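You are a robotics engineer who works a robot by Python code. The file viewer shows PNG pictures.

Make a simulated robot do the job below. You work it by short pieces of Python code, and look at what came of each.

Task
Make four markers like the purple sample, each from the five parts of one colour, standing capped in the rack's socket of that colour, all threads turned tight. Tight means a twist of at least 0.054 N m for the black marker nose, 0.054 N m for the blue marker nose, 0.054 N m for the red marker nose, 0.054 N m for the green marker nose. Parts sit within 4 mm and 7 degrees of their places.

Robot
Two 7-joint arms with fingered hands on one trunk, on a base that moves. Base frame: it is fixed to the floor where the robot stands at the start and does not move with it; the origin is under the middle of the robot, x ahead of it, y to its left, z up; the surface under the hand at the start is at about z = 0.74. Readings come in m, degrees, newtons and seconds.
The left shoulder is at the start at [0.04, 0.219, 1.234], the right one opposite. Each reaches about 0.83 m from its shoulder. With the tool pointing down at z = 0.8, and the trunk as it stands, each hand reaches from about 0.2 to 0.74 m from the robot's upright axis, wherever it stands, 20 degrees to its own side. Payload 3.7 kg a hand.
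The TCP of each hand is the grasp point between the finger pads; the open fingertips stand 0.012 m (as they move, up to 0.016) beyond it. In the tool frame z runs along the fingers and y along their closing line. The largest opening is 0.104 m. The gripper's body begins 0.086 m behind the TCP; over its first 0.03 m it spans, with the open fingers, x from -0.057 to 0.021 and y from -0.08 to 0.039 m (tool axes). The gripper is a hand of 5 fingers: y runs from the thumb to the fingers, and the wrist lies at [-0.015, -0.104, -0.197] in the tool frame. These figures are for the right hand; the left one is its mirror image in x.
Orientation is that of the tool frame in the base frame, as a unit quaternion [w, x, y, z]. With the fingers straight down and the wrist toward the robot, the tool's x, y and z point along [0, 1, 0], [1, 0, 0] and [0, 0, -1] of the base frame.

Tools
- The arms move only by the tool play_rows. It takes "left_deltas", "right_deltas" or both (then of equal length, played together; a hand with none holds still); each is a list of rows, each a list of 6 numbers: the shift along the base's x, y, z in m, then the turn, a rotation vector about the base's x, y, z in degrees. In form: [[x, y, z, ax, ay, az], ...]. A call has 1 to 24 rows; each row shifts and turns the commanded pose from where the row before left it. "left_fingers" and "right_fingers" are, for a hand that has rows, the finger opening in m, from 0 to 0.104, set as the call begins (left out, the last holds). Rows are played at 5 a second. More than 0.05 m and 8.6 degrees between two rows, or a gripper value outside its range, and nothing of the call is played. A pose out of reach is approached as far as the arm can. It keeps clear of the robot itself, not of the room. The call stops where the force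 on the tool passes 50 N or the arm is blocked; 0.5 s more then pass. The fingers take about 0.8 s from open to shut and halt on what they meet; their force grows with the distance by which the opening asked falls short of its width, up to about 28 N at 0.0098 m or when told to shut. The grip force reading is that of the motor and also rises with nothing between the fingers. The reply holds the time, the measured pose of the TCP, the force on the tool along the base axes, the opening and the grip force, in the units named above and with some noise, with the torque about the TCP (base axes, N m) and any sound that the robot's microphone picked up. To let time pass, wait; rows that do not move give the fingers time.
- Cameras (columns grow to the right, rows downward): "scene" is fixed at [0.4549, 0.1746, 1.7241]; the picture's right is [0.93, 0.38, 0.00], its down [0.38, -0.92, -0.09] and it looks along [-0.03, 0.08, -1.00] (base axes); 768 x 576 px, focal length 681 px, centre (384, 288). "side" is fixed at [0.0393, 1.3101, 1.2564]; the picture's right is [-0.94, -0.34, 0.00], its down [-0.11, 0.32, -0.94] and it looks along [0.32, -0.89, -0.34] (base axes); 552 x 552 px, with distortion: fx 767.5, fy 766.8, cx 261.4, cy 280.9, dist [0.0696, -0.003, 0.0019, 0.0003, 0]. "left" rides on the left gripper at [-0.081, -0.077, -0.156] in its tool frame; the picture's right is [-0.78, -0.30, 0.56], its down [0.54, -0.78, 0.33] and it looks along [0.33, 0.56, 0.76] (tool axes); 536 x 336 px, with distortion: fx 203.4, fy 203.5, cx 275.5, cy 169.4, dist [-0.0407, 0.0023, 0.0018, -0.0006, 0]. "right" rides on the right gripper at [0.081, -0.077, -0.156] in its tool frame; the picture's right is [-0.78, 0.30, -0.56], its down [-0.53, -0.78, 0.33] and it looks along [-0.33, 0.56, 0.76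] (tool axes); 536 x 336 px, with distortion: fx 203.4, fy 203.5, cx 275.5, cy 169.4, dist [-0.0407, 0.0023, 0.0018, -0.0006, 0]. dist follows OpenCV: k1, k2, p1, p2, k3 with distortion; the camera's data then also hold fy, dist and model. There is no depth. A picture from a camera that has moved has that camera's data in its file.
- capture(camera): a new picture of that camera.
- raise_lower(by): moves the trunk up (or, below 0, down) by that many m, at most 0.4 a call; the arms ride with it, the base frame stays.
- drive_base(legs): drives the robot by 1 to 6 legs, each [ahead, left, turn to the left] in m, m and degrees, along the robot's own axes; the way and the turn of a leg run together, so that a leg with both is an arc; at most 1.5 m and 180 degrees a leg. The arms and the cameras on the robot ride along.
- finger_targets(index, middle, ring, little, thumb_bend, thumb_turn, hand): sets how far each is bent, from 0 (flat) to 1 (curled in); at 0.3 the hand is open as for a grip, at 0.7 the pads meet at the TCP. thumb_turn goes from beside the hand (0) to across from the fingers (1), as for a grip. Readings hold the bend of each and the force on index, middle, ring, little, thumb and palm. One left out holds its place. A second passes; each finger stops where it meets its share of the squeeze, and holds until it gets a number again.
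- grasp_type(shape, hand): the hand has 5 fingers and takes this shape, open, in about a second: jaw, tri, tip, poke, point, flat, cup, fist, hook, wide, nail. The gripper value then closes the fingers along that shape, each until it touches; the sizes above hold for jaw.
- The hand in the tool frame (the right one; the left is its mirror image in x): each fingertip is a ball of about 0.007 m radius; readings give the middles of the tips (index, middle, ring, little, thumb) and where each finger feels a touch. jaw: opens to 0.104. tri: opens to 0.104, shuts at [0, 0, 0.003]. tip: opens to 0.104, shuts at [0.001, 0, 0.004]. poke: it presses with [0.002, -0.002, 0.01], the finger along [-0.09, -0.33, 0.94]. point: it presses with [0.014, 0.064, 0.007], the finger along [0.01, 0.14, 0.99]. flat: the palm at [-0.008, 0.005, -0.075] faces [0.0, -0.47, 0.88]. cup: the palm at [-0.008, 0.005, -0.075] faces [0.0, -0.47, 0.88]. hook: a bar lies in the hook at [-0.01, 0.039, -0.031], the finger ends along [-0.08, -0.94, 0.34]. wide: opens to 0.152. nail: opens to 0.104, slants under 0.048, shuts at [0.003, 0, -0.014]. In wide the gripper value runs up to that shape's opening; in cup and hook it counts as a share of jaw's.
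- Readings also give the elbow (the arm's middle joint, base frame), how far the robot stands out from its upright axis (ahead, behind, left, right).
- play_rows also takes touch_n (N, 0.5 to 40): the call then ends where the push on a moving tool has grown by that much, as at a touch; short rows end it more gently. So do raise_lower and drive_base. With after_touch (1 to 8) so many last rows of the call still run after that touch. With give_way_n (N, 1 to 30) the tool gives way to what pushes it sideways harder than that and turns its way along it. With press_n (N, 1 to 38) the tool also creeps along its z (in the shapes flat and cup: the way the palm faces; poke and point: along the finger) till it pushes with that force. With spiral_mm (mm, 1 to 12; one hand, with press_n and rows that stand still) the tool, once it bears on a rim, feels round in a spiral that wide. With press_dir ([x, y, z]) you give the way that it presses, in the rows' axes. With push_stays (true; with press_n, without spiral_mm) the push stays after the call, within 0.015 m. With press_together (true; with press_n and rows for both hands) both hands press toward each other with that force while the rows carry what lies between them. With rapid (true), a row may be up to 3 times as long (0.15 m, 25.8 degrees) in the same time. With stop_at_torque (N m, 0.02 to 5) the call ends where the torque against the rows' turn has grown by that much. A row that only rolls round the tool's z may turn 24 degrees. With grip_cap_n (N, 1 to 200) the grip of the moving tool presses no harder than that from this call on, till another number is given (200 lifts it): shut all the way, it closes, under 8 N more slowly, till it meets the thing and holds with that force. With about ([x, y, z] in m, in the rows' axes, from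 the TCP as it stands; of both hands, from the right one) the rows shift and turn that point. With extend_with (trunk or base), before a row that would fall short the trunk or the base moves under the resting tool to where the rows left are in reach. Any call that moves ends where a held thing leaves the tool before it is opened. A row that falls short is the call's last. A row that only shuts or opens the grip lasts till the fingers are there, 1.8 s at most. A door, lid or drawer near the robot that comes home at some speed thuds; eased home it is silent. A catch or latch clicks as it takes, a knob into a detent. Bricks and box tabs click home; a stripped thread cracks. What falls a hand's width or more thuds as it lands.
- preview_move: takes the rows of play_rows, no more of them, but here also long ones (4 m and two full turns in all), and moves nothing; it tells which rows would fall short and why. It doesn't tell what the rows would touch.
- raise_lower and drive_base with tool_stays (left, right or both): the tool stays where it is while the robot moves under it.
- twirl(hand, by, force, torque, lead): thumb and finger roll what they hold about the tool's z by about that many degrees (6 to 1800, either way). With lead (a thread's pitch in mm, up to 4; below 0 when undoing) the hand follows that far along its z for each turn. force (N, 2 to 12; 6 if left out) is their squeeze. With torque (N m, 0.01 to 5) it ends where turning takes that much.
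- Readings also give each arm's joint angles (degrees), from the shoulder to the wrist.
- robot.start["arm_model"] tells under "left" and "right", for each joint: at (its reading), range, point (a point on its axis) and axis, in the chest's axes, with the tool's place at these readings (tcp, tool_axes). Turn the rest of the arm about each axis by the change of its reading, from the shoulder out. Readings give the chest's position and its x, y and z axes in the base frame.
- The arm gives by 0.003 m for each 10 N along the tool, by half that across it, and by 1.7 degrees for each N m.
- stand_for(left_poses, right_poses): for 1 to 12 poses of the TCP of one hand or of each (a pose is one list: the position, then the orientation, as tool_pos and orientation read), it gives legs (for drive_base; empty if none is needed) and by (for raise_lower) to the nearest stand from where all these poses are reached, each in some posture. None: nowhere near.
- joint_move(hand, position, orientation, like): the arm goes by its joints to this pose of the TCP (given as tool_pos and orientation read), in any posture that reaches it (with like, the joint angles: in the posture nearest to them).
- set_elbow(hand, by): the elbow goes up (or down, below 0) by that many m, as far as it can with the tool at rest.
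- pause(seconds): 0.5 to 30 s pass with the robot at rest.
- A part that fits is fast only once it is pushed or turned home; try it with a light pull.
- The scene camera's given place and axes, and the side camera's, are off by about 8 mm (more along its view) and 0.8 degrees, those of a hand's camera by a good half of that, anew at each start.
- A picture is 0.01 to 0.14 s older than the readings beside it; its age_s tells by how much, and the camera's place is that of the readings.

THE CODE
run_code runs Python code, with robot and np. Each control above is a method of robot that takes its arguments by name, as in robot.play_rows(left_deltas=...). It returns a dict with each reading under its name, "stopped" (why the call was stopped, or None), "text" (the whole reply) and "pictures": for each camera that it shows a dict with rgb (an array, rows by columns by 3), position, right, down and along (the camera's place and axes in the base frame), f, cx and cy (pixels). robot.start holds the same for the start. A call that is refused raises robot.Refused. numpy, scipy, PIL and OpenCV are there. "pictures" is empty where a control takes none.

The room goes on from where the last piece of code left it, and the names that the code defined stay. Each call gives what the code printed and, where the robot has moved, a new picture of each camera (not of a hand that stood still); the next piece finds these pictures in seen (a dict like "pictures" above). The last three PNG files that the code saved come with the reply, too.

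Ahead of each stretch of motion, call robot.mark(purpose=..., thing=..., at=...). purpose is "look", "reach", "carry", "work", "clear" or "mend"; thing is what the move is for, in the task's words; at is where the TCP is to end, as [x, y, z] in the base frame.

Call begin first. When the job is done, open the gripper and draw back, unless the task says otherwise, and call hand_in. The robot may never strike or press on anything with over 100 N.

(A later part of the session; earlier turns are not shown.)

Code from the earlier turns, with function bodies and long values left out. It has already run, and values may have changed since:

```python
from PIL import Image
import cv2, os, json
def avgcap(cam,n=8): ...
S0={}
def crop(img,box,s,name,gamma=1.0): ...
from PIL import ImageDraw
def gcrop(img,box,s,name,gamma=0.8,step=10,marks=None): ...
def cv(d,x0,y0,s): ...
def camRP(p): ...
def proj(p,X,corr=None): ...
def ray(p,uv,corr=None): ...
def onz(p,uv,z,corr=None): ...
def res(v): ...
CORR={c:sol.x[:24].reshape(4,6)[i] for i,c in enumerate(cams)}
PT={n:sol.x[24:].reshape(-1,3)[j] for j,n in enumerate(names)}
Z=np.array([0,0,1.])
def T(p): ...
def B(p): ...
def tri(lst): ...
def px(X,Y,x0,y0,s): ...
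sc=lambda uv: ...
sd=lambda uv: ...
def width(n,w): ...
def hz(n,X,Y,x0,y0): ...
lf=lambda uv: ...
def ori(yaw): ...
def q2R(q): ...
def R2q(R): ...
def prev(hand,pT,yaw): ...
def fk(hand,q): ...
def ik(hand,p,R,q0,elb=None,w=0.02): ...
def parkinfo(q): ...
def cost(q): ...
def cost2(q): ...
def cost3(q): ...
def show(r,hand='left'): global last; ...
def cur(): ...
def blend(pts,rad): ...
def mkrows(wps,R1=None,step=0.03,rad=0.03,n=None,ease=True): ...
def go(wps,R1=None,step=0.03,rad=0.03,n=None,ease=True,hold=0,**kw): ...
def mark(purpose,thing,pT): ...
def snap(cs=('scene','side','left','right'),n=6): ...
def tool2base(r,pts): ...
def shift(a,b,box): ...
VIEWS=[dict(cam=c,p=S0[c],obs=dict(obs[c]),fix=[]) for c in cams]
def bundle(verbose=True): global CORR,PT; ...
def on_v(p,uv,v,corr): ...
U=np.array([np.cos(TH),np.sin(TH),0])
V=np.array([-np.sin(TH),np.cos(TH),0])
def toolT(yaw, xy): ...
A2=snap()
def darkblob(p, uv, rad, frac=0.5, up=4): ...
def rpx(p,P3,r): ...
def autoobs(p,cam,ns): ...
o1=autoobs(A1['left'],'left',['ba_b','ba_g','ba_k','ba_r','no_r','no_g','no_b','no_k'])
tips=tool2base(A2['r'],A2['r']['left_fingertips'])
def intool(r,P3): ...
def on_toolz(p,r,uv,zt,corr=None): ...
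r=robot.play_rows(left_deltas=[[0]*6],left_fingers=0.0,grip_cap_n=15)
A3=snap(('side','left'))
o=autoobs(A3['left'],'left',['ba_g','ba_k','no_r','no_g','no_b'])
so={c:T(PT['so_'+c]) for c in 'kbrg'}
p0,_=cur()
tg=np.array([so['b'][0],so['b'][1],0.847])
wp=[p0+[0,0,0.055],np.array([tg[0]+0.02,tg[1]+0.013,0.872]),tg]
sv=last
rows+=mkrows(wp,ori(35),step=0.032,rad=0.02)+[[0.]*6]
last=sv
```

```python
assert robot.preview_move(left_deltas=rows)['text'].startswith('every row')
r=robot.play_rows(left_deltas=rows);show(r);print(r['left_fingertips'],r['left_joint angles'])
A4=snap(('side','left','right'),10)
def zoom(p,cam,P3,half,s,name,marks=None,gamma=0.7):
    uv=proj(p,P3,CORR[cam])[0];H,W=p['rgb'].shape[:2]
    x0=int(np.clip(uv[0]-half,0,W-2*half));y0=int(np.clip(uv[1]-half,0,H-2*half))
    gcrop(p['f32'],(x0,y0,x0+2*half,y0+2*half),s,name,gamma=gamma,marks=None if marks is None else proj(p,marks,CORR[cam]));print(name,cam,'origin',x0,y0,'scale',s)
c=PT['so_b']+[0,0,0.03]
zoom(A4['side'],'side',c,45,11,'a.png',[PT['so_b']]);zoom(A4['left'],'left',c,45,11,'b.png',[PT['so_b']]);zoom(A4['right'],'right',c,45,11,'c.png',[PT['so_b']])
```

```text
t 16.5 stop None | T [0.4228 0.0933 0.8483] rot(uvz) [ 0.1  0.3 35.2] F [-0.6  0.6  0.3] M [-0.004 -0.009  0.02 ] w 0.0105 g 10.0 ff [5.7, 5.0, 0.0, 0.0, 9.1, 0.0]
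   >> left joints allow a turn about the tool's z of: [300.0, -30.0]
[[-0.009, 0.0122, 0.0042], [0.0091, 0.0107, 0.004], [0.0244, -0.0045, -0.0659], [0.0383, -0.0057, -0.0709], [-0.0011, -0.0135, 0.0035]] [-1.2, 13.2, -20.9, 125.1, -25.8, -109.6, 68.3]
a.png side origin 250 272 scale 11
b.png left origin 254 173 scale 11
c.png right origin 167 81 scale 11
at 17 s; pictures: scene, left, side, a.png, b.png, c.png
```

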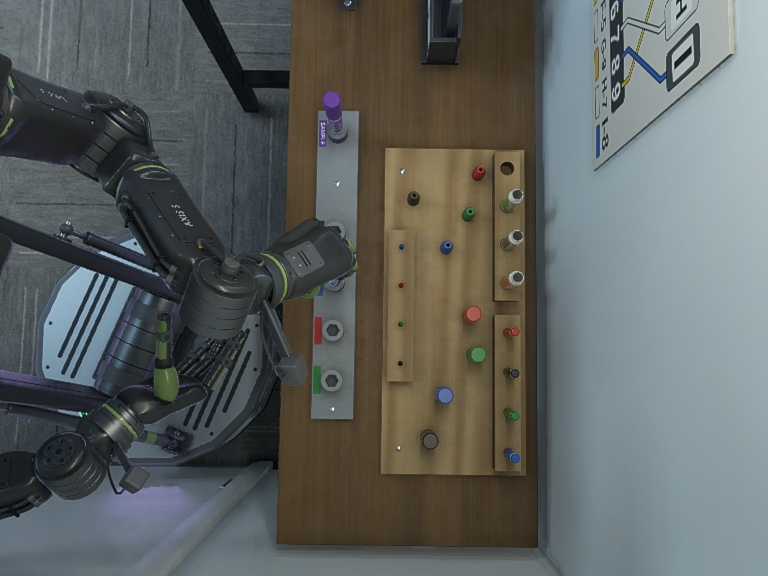

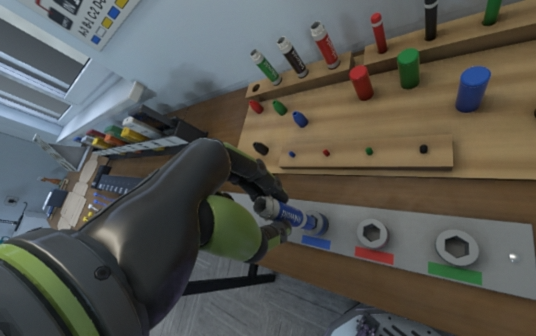

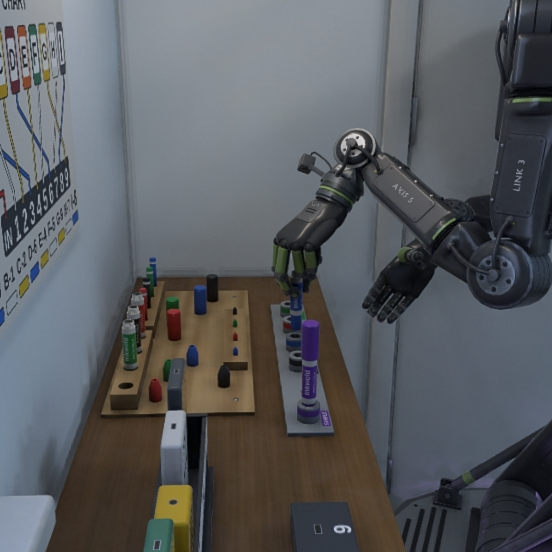

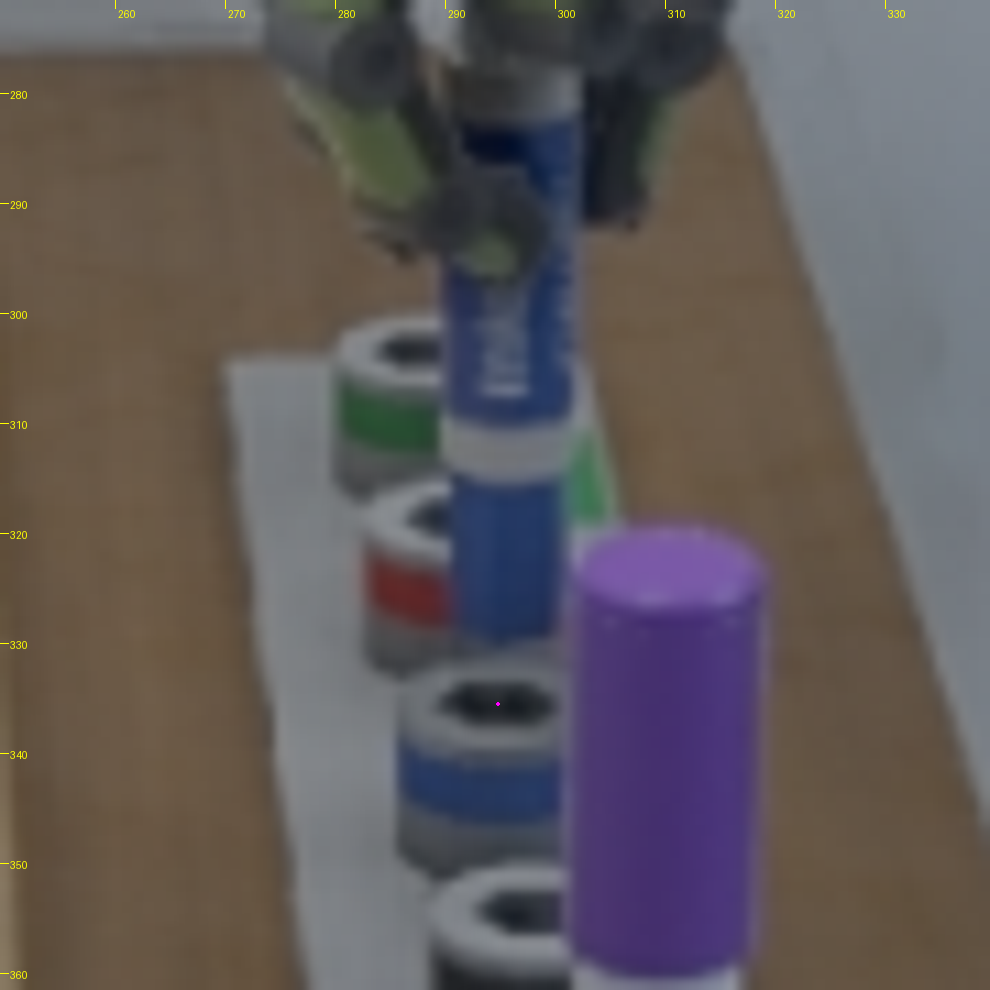

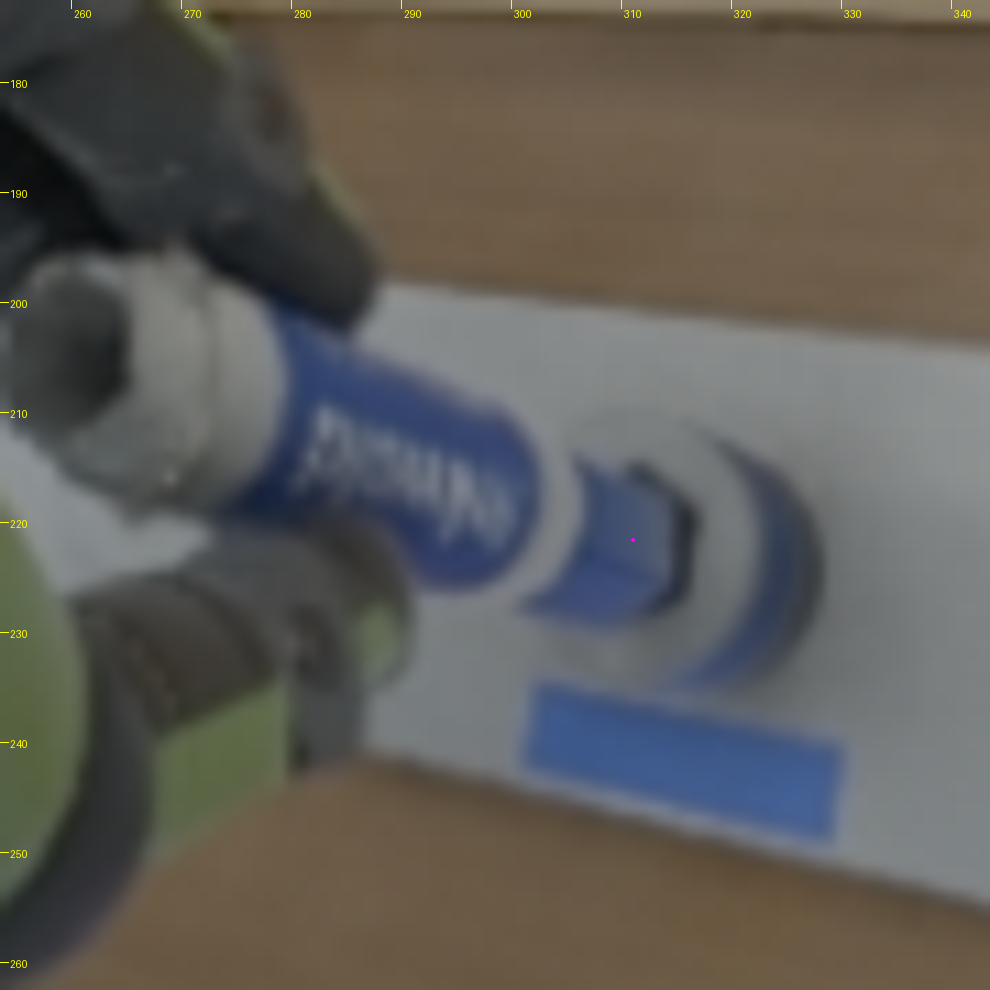

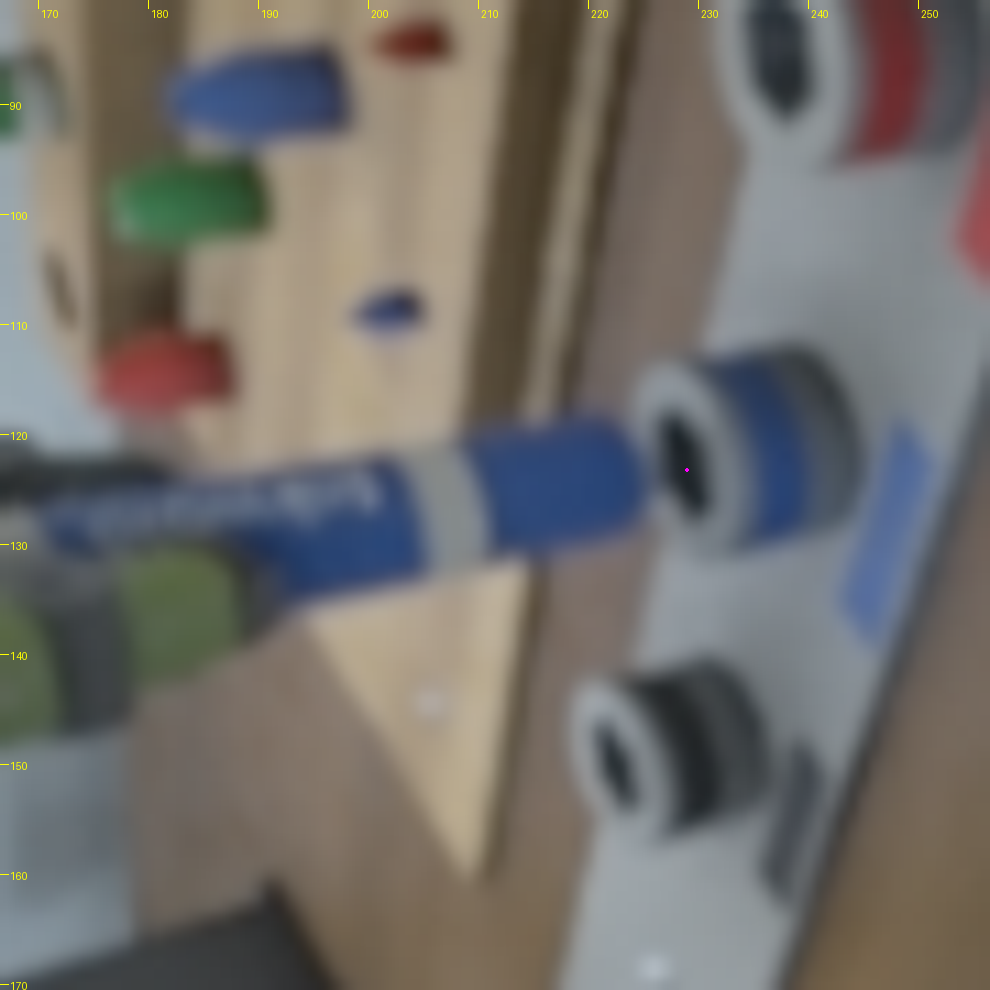

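```python
from scipy.ndimage import map_coordinates, gaussian_filter
from scipy.optimize import minimize
def axisframe(x):
    # x: u,v,z of the part's bottom centre (table frame), tilt du/dz, dv/dz
    a=B(np.array([x[3],x[4],1.]));a/=np.linalg.norm(a);e1=U-a*(U@a);e1/=np.linalg.norm(e1)
    return B(np.array(x[:3])),a,e1,np.cross(a,e1)
def campos(p,cam):
    R,t=camRP(p);return t+R@CORR[cam][:3]
def outline(p,cam,x,sides,rings,m=14):
    o,a,e1,e2=axisframe(x);t=campos(p,cam);P=[];Q=[]
    d=t-o;d-=a*(d@a);D=np.linalg.norm(d);d/=D;s=np.cross(a,d)
    for h0,r0,h1,r1 in sides:
        n=max(3,int(abs(h1-h0)/0.0012))
        for f in np.linspace(0,1,n):
            h=h0+f*(h1-h0);r=r0+f*(r1-r0);c=r/D
            for sg in(1,-1):
                nn=sg*s*np.sqrt(1-c*c)+d*c
                P.append(o+a*h+nn*r);Q.append(a*(h1-h0)+nn*(r1-r0))
    for h,r,a0,a1 in rings:
        for an in np.radians(np.linspace(a0,a1,max(4,int(m*(a1-a0)/140)))):
            P.append(o+a*h+r*(d*np.cos(an)+s*np.sin(an)));Q.append(-d*np.sin(an)+s*np.cos(an))
    P=np.array(P);Q=np.array(Q);Q/=np.linalg.norm(Q,axis=1)[:,None]
    uv=proj(p,P,CORR[cam]);tg=proj(p,P+Q*1e-4,CORR[cam])-uv;tg/=np.linalg.norm(tg,axis=1)[:,None]
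    return uv,np.stack([-tg[:,1],tg[:,0]],1)
def prep(p):
    if 'sq' not in p: p['sq']=np.stack([gaussian_filter(np.sqrt(np.clip(p['f32'][...,k],0,None))*16,0.45) for k in range(3)])
    if 'sp' not in p:
        from scipy.ndimage import spline_filter
        p['sp']=[spline_filter(c) for c in p['sq']]
    return p['sp']
def escore(p,uv,nr):
    im=prep(p);a=uv+0.5*nr;b=uv-0.5*nr
    g=np.stack([map_coordinates(c,[a[:,1],a[:,0]],order=3,prefilter=False,mode='nearest')-map_coordinates(c,[b[:,1],b[:,0]],order=3,prefilter=False,mode='nearest') for c in im],1)
    return np.sqrt(np.linalg.norm(g,axis=1)+1).sum()
def fitpart(A,model,x0,sig=(0.003,0.003,0.002,0.05,0.05),tries=6):
    x0=np.array(x0,float);sig=np.array(sig)
    def f(y):
        x=x0+y*sig;return -sum(escore(A[c],*outline(A[c],c,x,*model[c])) for c in model)+2*(y@y)
    rng=np.random.default_rng(1);best=None
    for k in range(tries):
        y0=rng.normal(size=5)*0.35*(k>0)
        s=minimize(f,y0,method='Powell',options=dict(xtol=1e-2,ftol=1e-4,direc=np.eye(5)*0.15))
        if best is None or s.fun<best.fun: best=s
    return x0+best.x*sig
def panel(A,cams_,P3,half,s,name,ov=None,gamma=0.7,stretch=False):
    ims=[]
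    for c in cams_:
        p=A[c];uv=proj(p,P3,CORR[c])[0];H,W=p['rgb'].shape[:2];hf=half[c] if isinstance(half,dict) else half;sc_=s*(max(half.values()) if isinstance(half,dict) else half)//hf
        x0=int(np.clip(uv[0]-hf,0,W-2*hf));y0=int(np.clip(uv[1]-hf,0,H-2*hf))
        a=(np.clip(p['f32'][y0:y0+2*hf,x0:x0+2*hf],0,255)/255.)**gamma
        if stretch: a=(a-a.min())/(a.max()-a.min())
        a=cv2.resize(a.astype(np.float32),None,fx=sc_,fy=sc_,interpolation=cv2.INTER_CUBIC)
        im=Image.fromarray((np.clip(a,0,1)*255).astype(np.uint8));d=ImageDraw.Draw(im)
        for col,pts in (ov or {}).get(c,[]):
            for q in pts:
                X=(q[0]-x0+0.5)*sc_;Y=(q[1]-y0+0.5)*sc_;d.ellipse([X-1.2,Y-1.2,X+1.2,Y+1.2],fill=col)
        d.text((4,4),f'{c} {x0},{y0} x{sc_}',fill=(255,255,0));ims.append(im)
    W=sum(i.width for i in ims);out=Image.new('RGB',(W,max(i.height for i in ims)));x=0
    for i in ims: out.paste(i,(x,0));x+=i.width
    out.save(name)
# barrel: h from its bottom; foot 0.022, white 0.007, label to 0.076, shoulder 0.085, top 0.094
MB={'side':([(0.023,0.009,0.05,0.009)],[(0.023,0.009,-60,60),(0.031,0.009,-60,60)]),
    'right':([(0.023,0.009,0.046,0.009)],[(0.023,0.009,-60,60),(0.031,0.009,-60,60)]),
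    'left':([(0.031,0.009,0.05,0.009)],[(0.023,0.009,-60,60),(0.031,0.009,-60,60),(0.094,0.006,-180,180),(0.077,0.009,-60,60)])}
x=fitpart(A4,MB,[so['b'][0],so['b'][1],0.781,0,0]);print(x,'off mm',(x[:3]-so['b'])*1000,'tilt deg',np.degrees(x[3:]))
def hexpts(o,a,e1,e2,R,dl,h,n=8):
    c=[o+a*h+R*(e1*np.cos(np.radians(dl+60*k))+e2*np.sin(np.radians(dl+60*k))) for k in range(7)]
    return np.array([c[k]+(c[k+1]-c[k])*f for k in range(6) for f in np.linspace(0,1,n,endpoint=False)])
ov={c:[((255,0,255),outline(A4[c],c,x,*MB[c])[0]),((255,255,0),proj(A4[c],hexpts(PT['so_b'],Z,U,V,0.009,0,0),CORR[c]))] for c in MB}
panel(A4,['side','left','right'],B(x[:3])+[0,0,0.035],34,8,'a.png',ov)
panel(A4,['side','left','right'],B(x[:3])+[0,0,0.005],16,17,'b.png',None,stretch=True)
```

```text
[0.4223 0.0896 0.7819 0.0031 0.0004] off mm [-0.793  -3.1254 14.3047] tilt deg [0.1803 0.0251]
at 17 s; pictures: a.png, b.png
```

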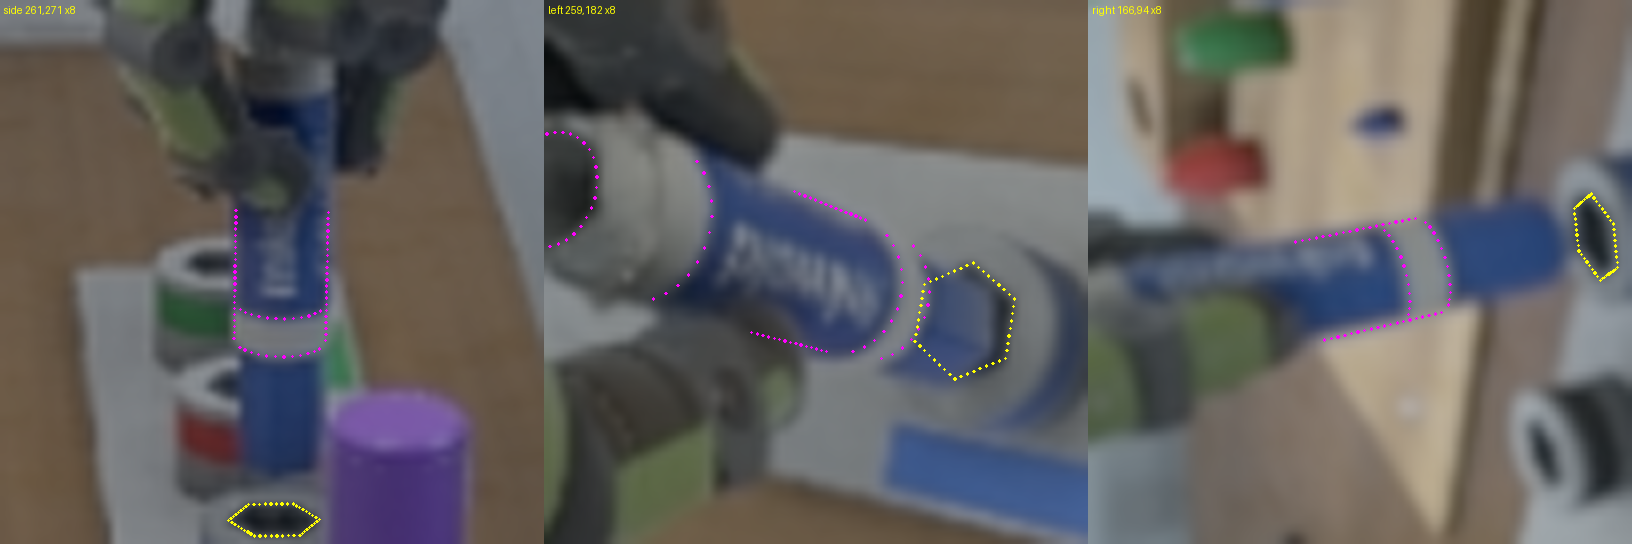

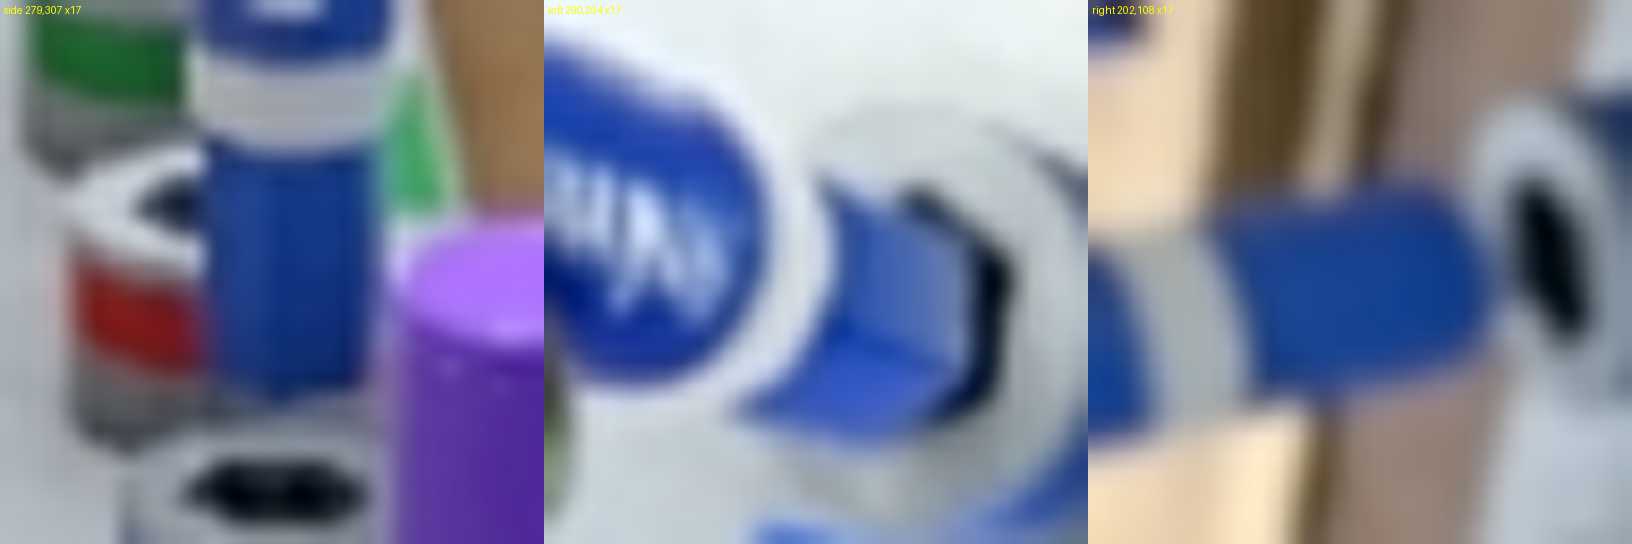

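```python
print('top in tool',intool(A4['r'],axisframe(x)[0]+0.094*axisframe(x)[1]),'bottom',intool(A4['r'],B(x[:3])))
p0,_=cur()
r=go([p0+[0.0006,0.0024,-0.008],[p0[0]+0.0006,p0[1]+0.0024,0.812]],n=10,ease=False,rad=0.002,touch_n=3);print(r['left_fingertips'])
A5=snap(('side','left','right'),8)
panel(A5,['side','left','right'],PT['so_b']+[0,0,0.02],34,8,'a.png')
```

```text
top in tool [-0.0028 -0.0024 -0.0276] bottom [-0.0029 -0.0022  0.0664]
t 18.2 stop stopped in row 6 (left hand): the force on the tool changed by as much as was asked; the commanded pose now lies on the row's line, as far along as the tool got | T [0.4242 0.0957 0.8349] rot(uvz) [-0.1 -0.2 35. ] F [-0.5  0.2  0.5] M [ 0.017  0.015 -0.01 ] w 0.0114 g 12.6 ff [7.0, 4.6, 0.0, 0.1, 11.0, 0.0]
   >> left joints allow a turn about the tool's z of: [300.0, -30.0]
   >> stopped in row 6 (left hand): the force on the tool changed by as much as was asked; the commanded pose now lies on the row's line, as far along as the tool got
[[-0.009, 0.0122, 0.0042], [0.0086, 0.0095, 0.0045], [0.0244, -0.0045, -0.0659], [0.0383, -0.0057, -0.0709], [0.0, -0.0146, 0.0024]]
at 18 s; pictures: scene, left, side, a.png
```

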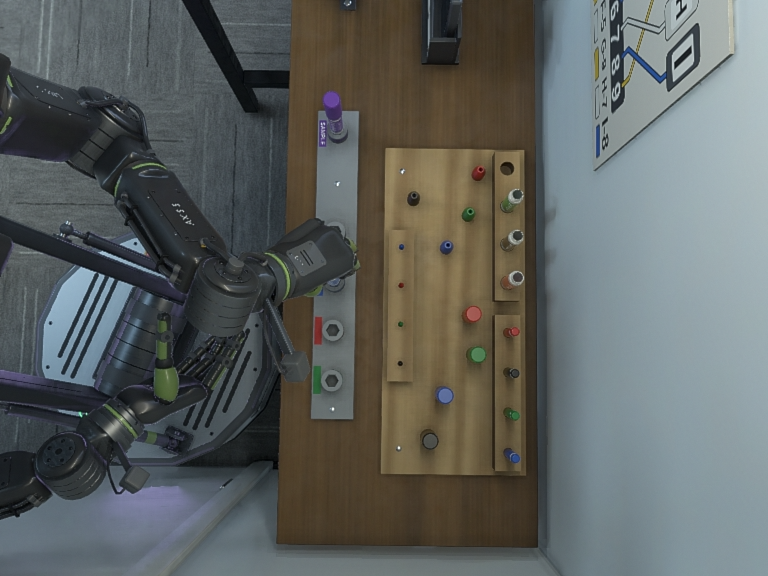

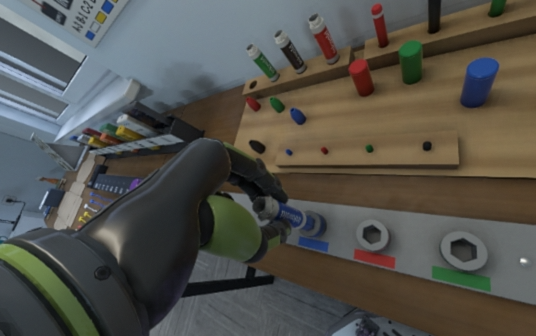

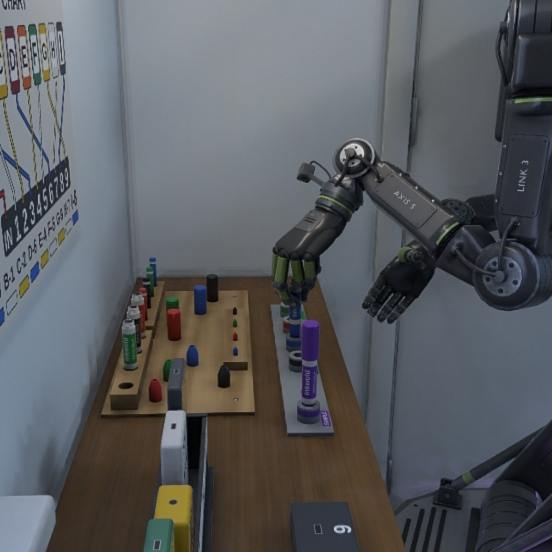

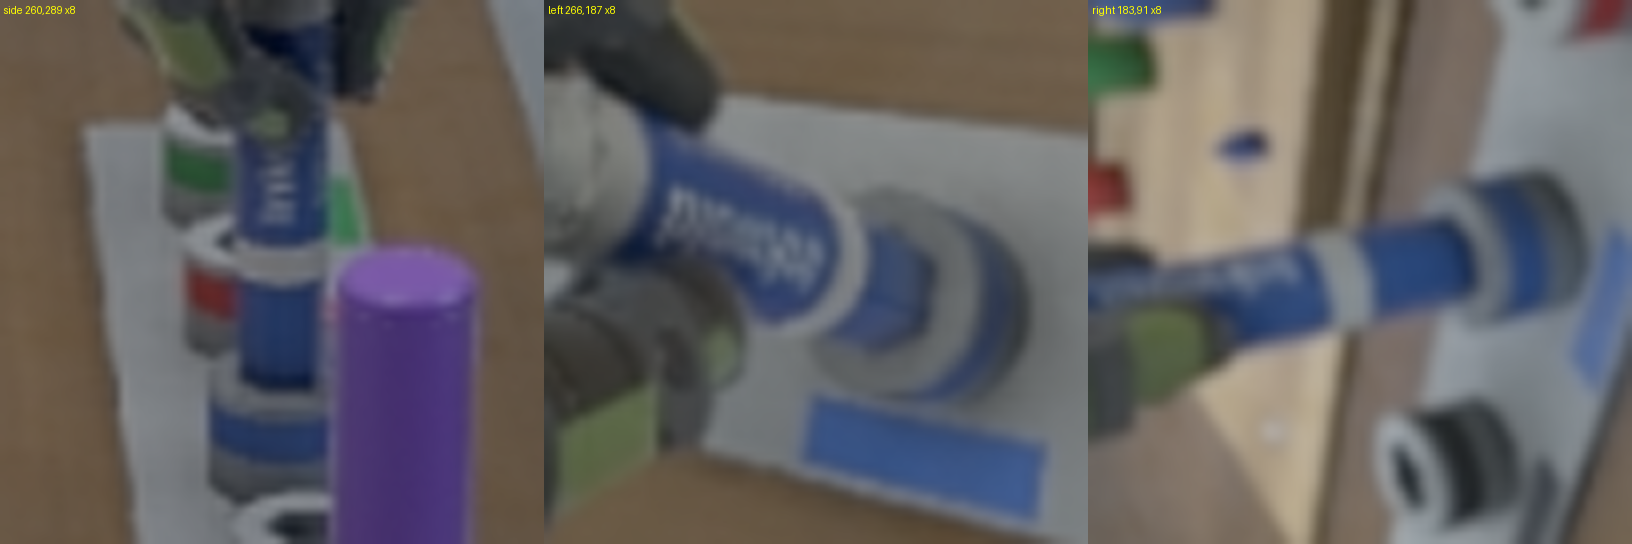

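```python
MB={'side':([(0.023,0.009,0.05,0.009)],[(0.023,0.009,-60,60),(0.031,0.009,-60,60)]),
    'right':([(0.023,0.009,0.046,0.009)],[(0.023,0.009,-60,60),(0.031,0.009,-60,60)]),
    'left':([(0.031,0.009,0.05,0.009)],[(0.023,0.009,-60,60),(0.031,0.009,-60,60),(0.094,0.006,-180,180),(0.077,0.009,-60,60)])}
x=fitpart(A5,MB,[so['b'][0],so['b'][1],0.7685,0,0]);print(x,'off mm',(x[:3]-so['b'])*1000,'tilt deg',np.degrees(x[3:]))
print('top in tool',intool(A5['r'],axisframe(x)[0]+0.094*axisframe(x)[1]),'bottom',intool(A5['r'],B(x[:3])))
def circ(o,r,n=48): return o+r*np.array([U*np.cos(a)+V*np.sin(a) for a in np.linspace(0,2*np.pi,n,endpoint=False)])
ov={c:[((255,0,255),outline(A5[c],c,x,*MB[c])[0]),((255,255,0),proj(A5[c],np.vstack([circ(PT['so_'+k],0.015) for k in 'kbrg']+[hexpts(PT['so_'+k],Z,U,V,0.009,0,0,4) for k in 'kbrg']),CORR[c]))] for c in MB}
panel(A5,['side','left','right'],PT['so_b']+[0,0,0.01],22,12,'a.png',ov)
panel(A5,['side','left','right'],PT['so_b']+[0,0,0.005],16,17,'b.png',None,stretch=True)
panel(A5,['left'],PT['so_g']*0.5+PT['so_r']*0.5,75,8,'c.png',ov)
```

```text
[0.424  0.0931 0.7684 0.0191 0.0085] off mm [0.9069 0.2896 0.8275] tilt deg [1.0927 0.4865]
top in tool [-0.0025  0.0004 -0.0275] bottom [-0.0018 -0.0018  0.0665]
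at 18 s; pictures: a.png, b.png, c.png
```

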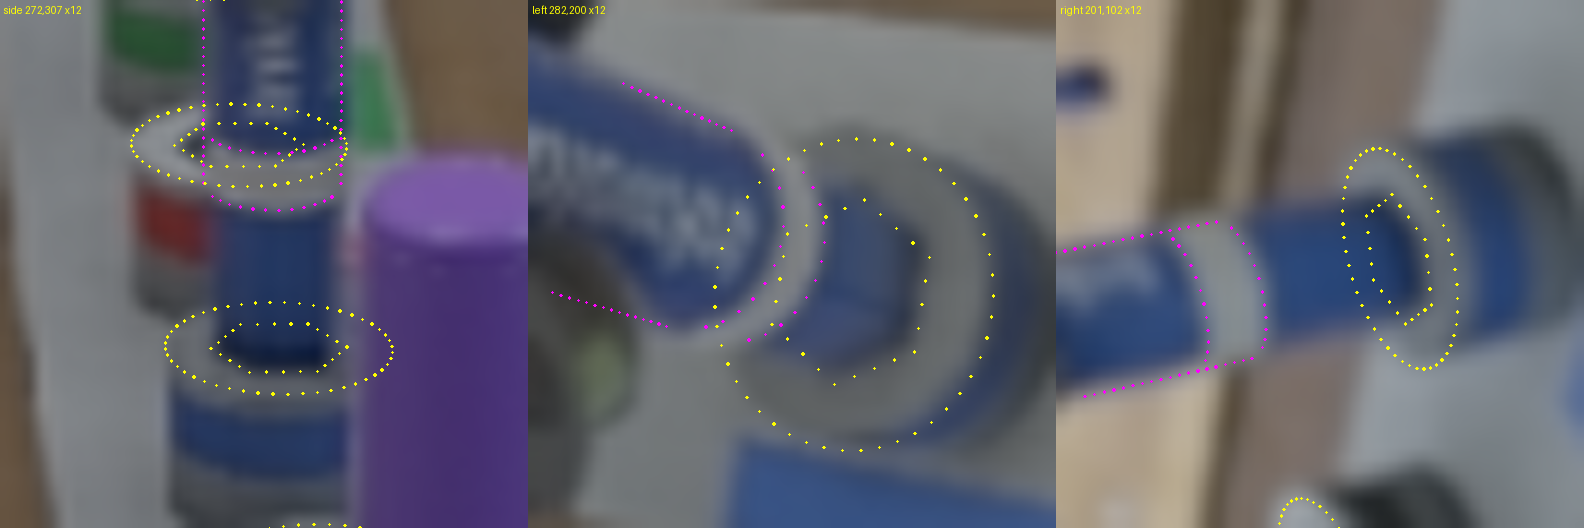

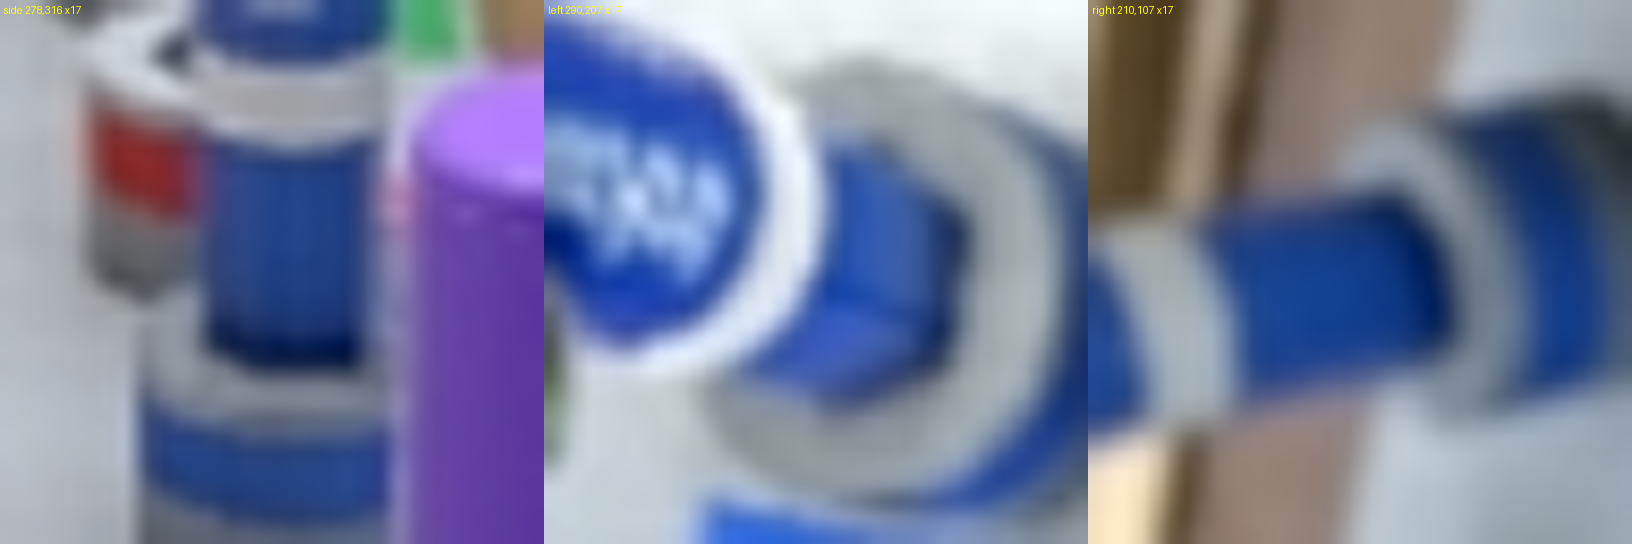

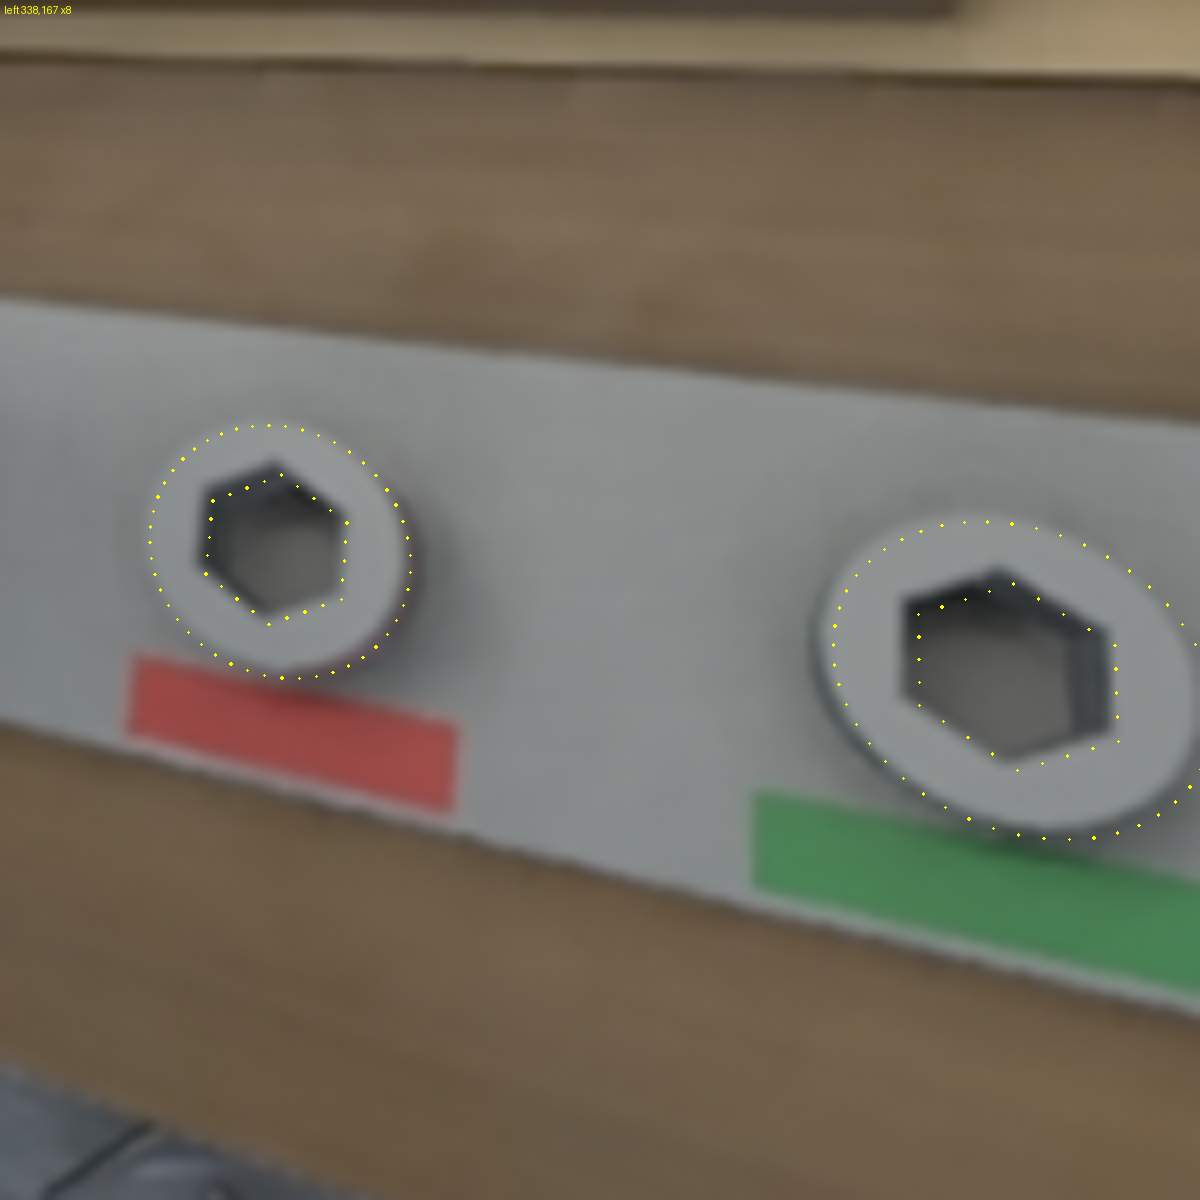

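```python
d=B([-0.0009,-0.0004,0])
r=robot.play_rows(left_deltas=[list(map(float,d))+[0,0,0]]+[[0.]*6]*3,press_n=4);show(r);print(r['left_fingertips'])
A5=snap(('side','left','right'),8)
panel(A5,['side','left','right'],PT['so_b']+[0,0,0.02],34,8,'a.png')
```

```text
t 19.3 stop None | T [0.4239 0.0945 0.8329] rot(uvz) [-0.2 -0.3 35. ] F [0.6 1.5 3.2] M [ 0.104 -0.009  0.01 ] w 0.0115 g 14.6 ff [7.8, 6.7, 0.0, 0.0, 12.6, 0.1]
   >> left joints allow a turn about the tool's z of: [300.0, -30.0]
[[-0.0099, 0.0123, 0.0034], [0.008, 0.0091, 0.0038], [0.0244, -0.0045, -0.0659], [0.0383, -0.0057, -0.0709], [0.0007, -0.014, 0.0018]]
at 19 s; pictures: scene, side, a.png
```

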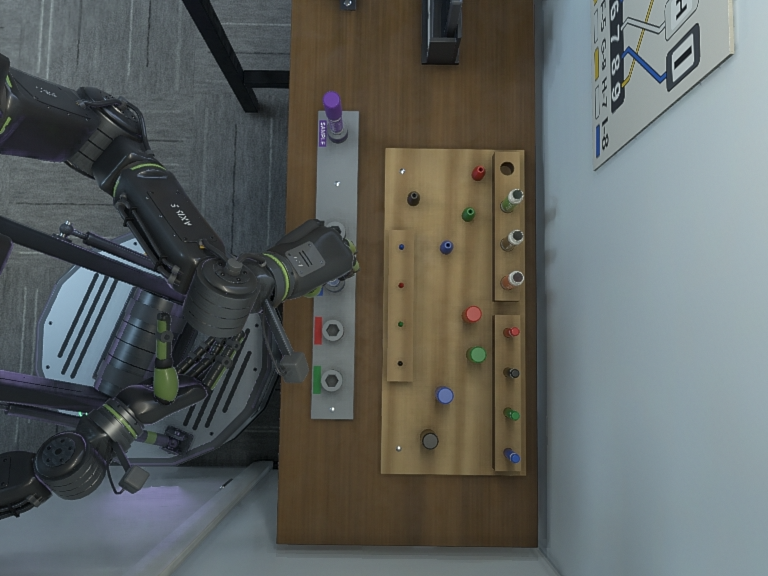

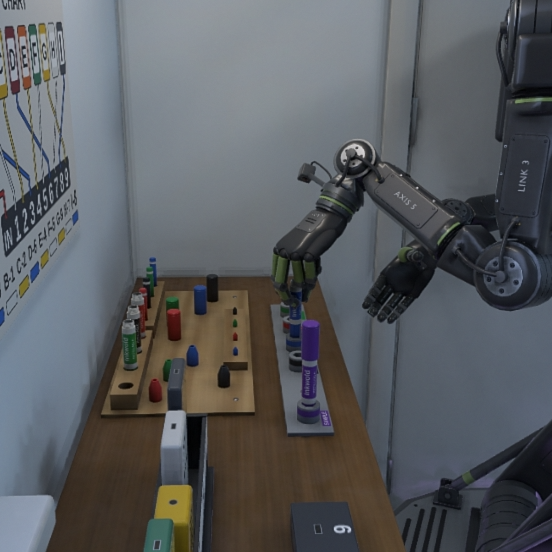

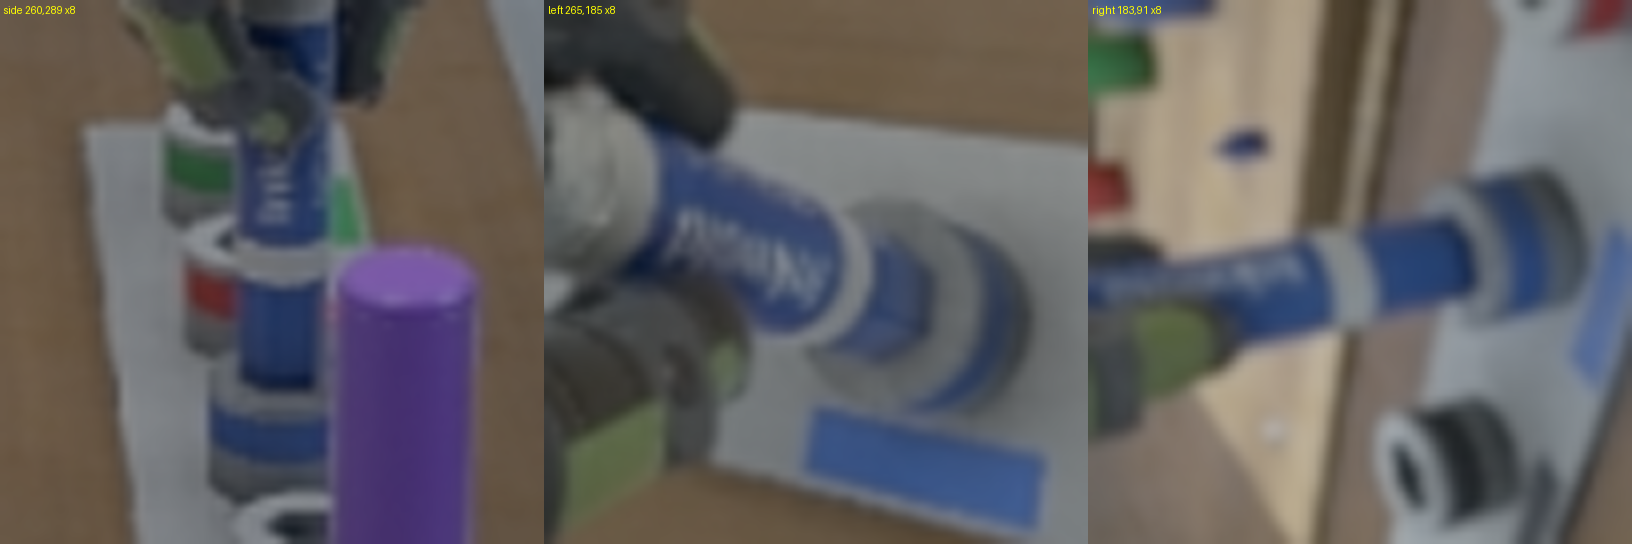

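```python
def ringpts(o,r,a0=0,a1=360,n=40):
    an=np.radians(np.linspace(a0,a1,n,endpoint=False));return o+r*(np.outer(np.cos(an),U)+np.outer(np.sin(an),V)),np.outer(-np.sin(an),U)+np.outer(np.cos(an),V)
def hexedge(o,R,dl=0,n=5):
    c=[o+R*(U*np.cos(np.radians(dl+60*k))+V*np.sin(np.radians(dl+60*k))) for k in range(7)]
    P=np.array([c[k]+(c[k+1]-c[k])*f for k in range(6) for f in np.linspace(0.2,0.8,n)]);Q=np.array([(c[k+1]-c[k])/R for k in range(6) for f in range(n)]);return P,Q
def edgeuv(p,corr,P,Q):
    uv=proj(p,P,corr);tg=proj(p,P+Q*1e-4,corr)-uv;tg/=np.linalg.norm(tg,axis=1)[:,None];return uv,np.stack([-tg[:,1],tg[:,0]],1)
def hexfit(p,cam,k):
    def f(y):
        P,Q=hexedge(PT['so_'+k]+B([y[0]*1e-3,y[1]*1e-3,0]),y[2]*1e-3,y[3]);return -escore(p,*edgeuv(p,CORR[cam],P,Q))
    s=minimize(f,[0,0,9,0],method='Nelder-Mead',options=dict(initial_simplex=np.array([0,0,9,0])+np.vstack([np.zeros(4),np.diag([.7,.7,.5,3])]),xatol=0.01,fatol=0.01));return s.x
for nm,A in [('A4',A4),('A5',A5)]:
    for cam,ks in [('left','rg'),('right','krg'),('side','')]:
        for k in ks: print(nm,cam,k,hexfit(A[cam],cam,k).round(2))
for k in 'kbrg': print('scene',k,hexfit(S0['scene'],'scene',k).round(2),'left0',hexfit(S0['left'],'left',k).round(2))
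x=fitpart(A5,MB,[so['b'][0],so['b'][1],0.7675,0,0]);print(x,'off mm',(x[:3]-so['b'])*1000,'tilt deg',np.degrees(x[3:]))
ov={c:[((255,0,255),outline(A5[c],c,x,*MB[c])[0]),((255,255,0),proj(A5[c],np.vstack([circ(PT['so_'+k],0.015) for k in 'kbrg']+[hexpts(PT['so_'+k],Z,U,V,0.009,0,0,4) for k in 'kbrg']),CORR[c]))] for c in MB}
panel(A5,['side','left','right'],PT['so_b']+[0,0,0.005],16,17,'a.png',ov,stretch=True)
panel(A5,['side','left','right'],PT['so_b']+[0,0,0.005],16,17,'b.png',None,stretch=True)
```

```text
A4 left r [-0.56  0.06  9.36 -0.35]
A4 left g [-0.65  0.26  9.46 -0.71]
A4 right k [ 0.98  0.05  6.25 21.69]
A4 right r [ 0.64 -0.52  8.13  0.73]
A4 right g [ 0.35 -0.51  8.5  -0.02]
A5 left r [0.37 0.01 9.38 0.16]
A5 left g [0.4  0.39 9.4  0.37]
A5 right k [  2.    -0.57   6.11 -32.24]
A5 right r [ 0.7  -0.51  8.08  1.02]
A5 right g [ 0.46 -0.54  8.46 -0.15]
scene k [ 0.15 -0.06  9.36  0.51] left0 [ 0.91  0.83  9.17 -1.  ]
scene b [ 0.09 -0.04  9.38  0.08] left0 [0.96 0.81 9.13 0.88]
scene r [-0.    0.02  9.51  1.11] left0 [0.9  0.49 9.06 0.6 ]
scene g [ 0.05 -0.21  9.54  0.42] left0 [0.94 0.56 8.98 0.07]
[ 0.4239  0.0925  0.7679  0.0036 -0.0097] off mm [ 0.7844 -0.2922  0.2975] tilt deg [ 0.2074 -0.5574]
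at 19 s; pictures: a.png, b.png
```

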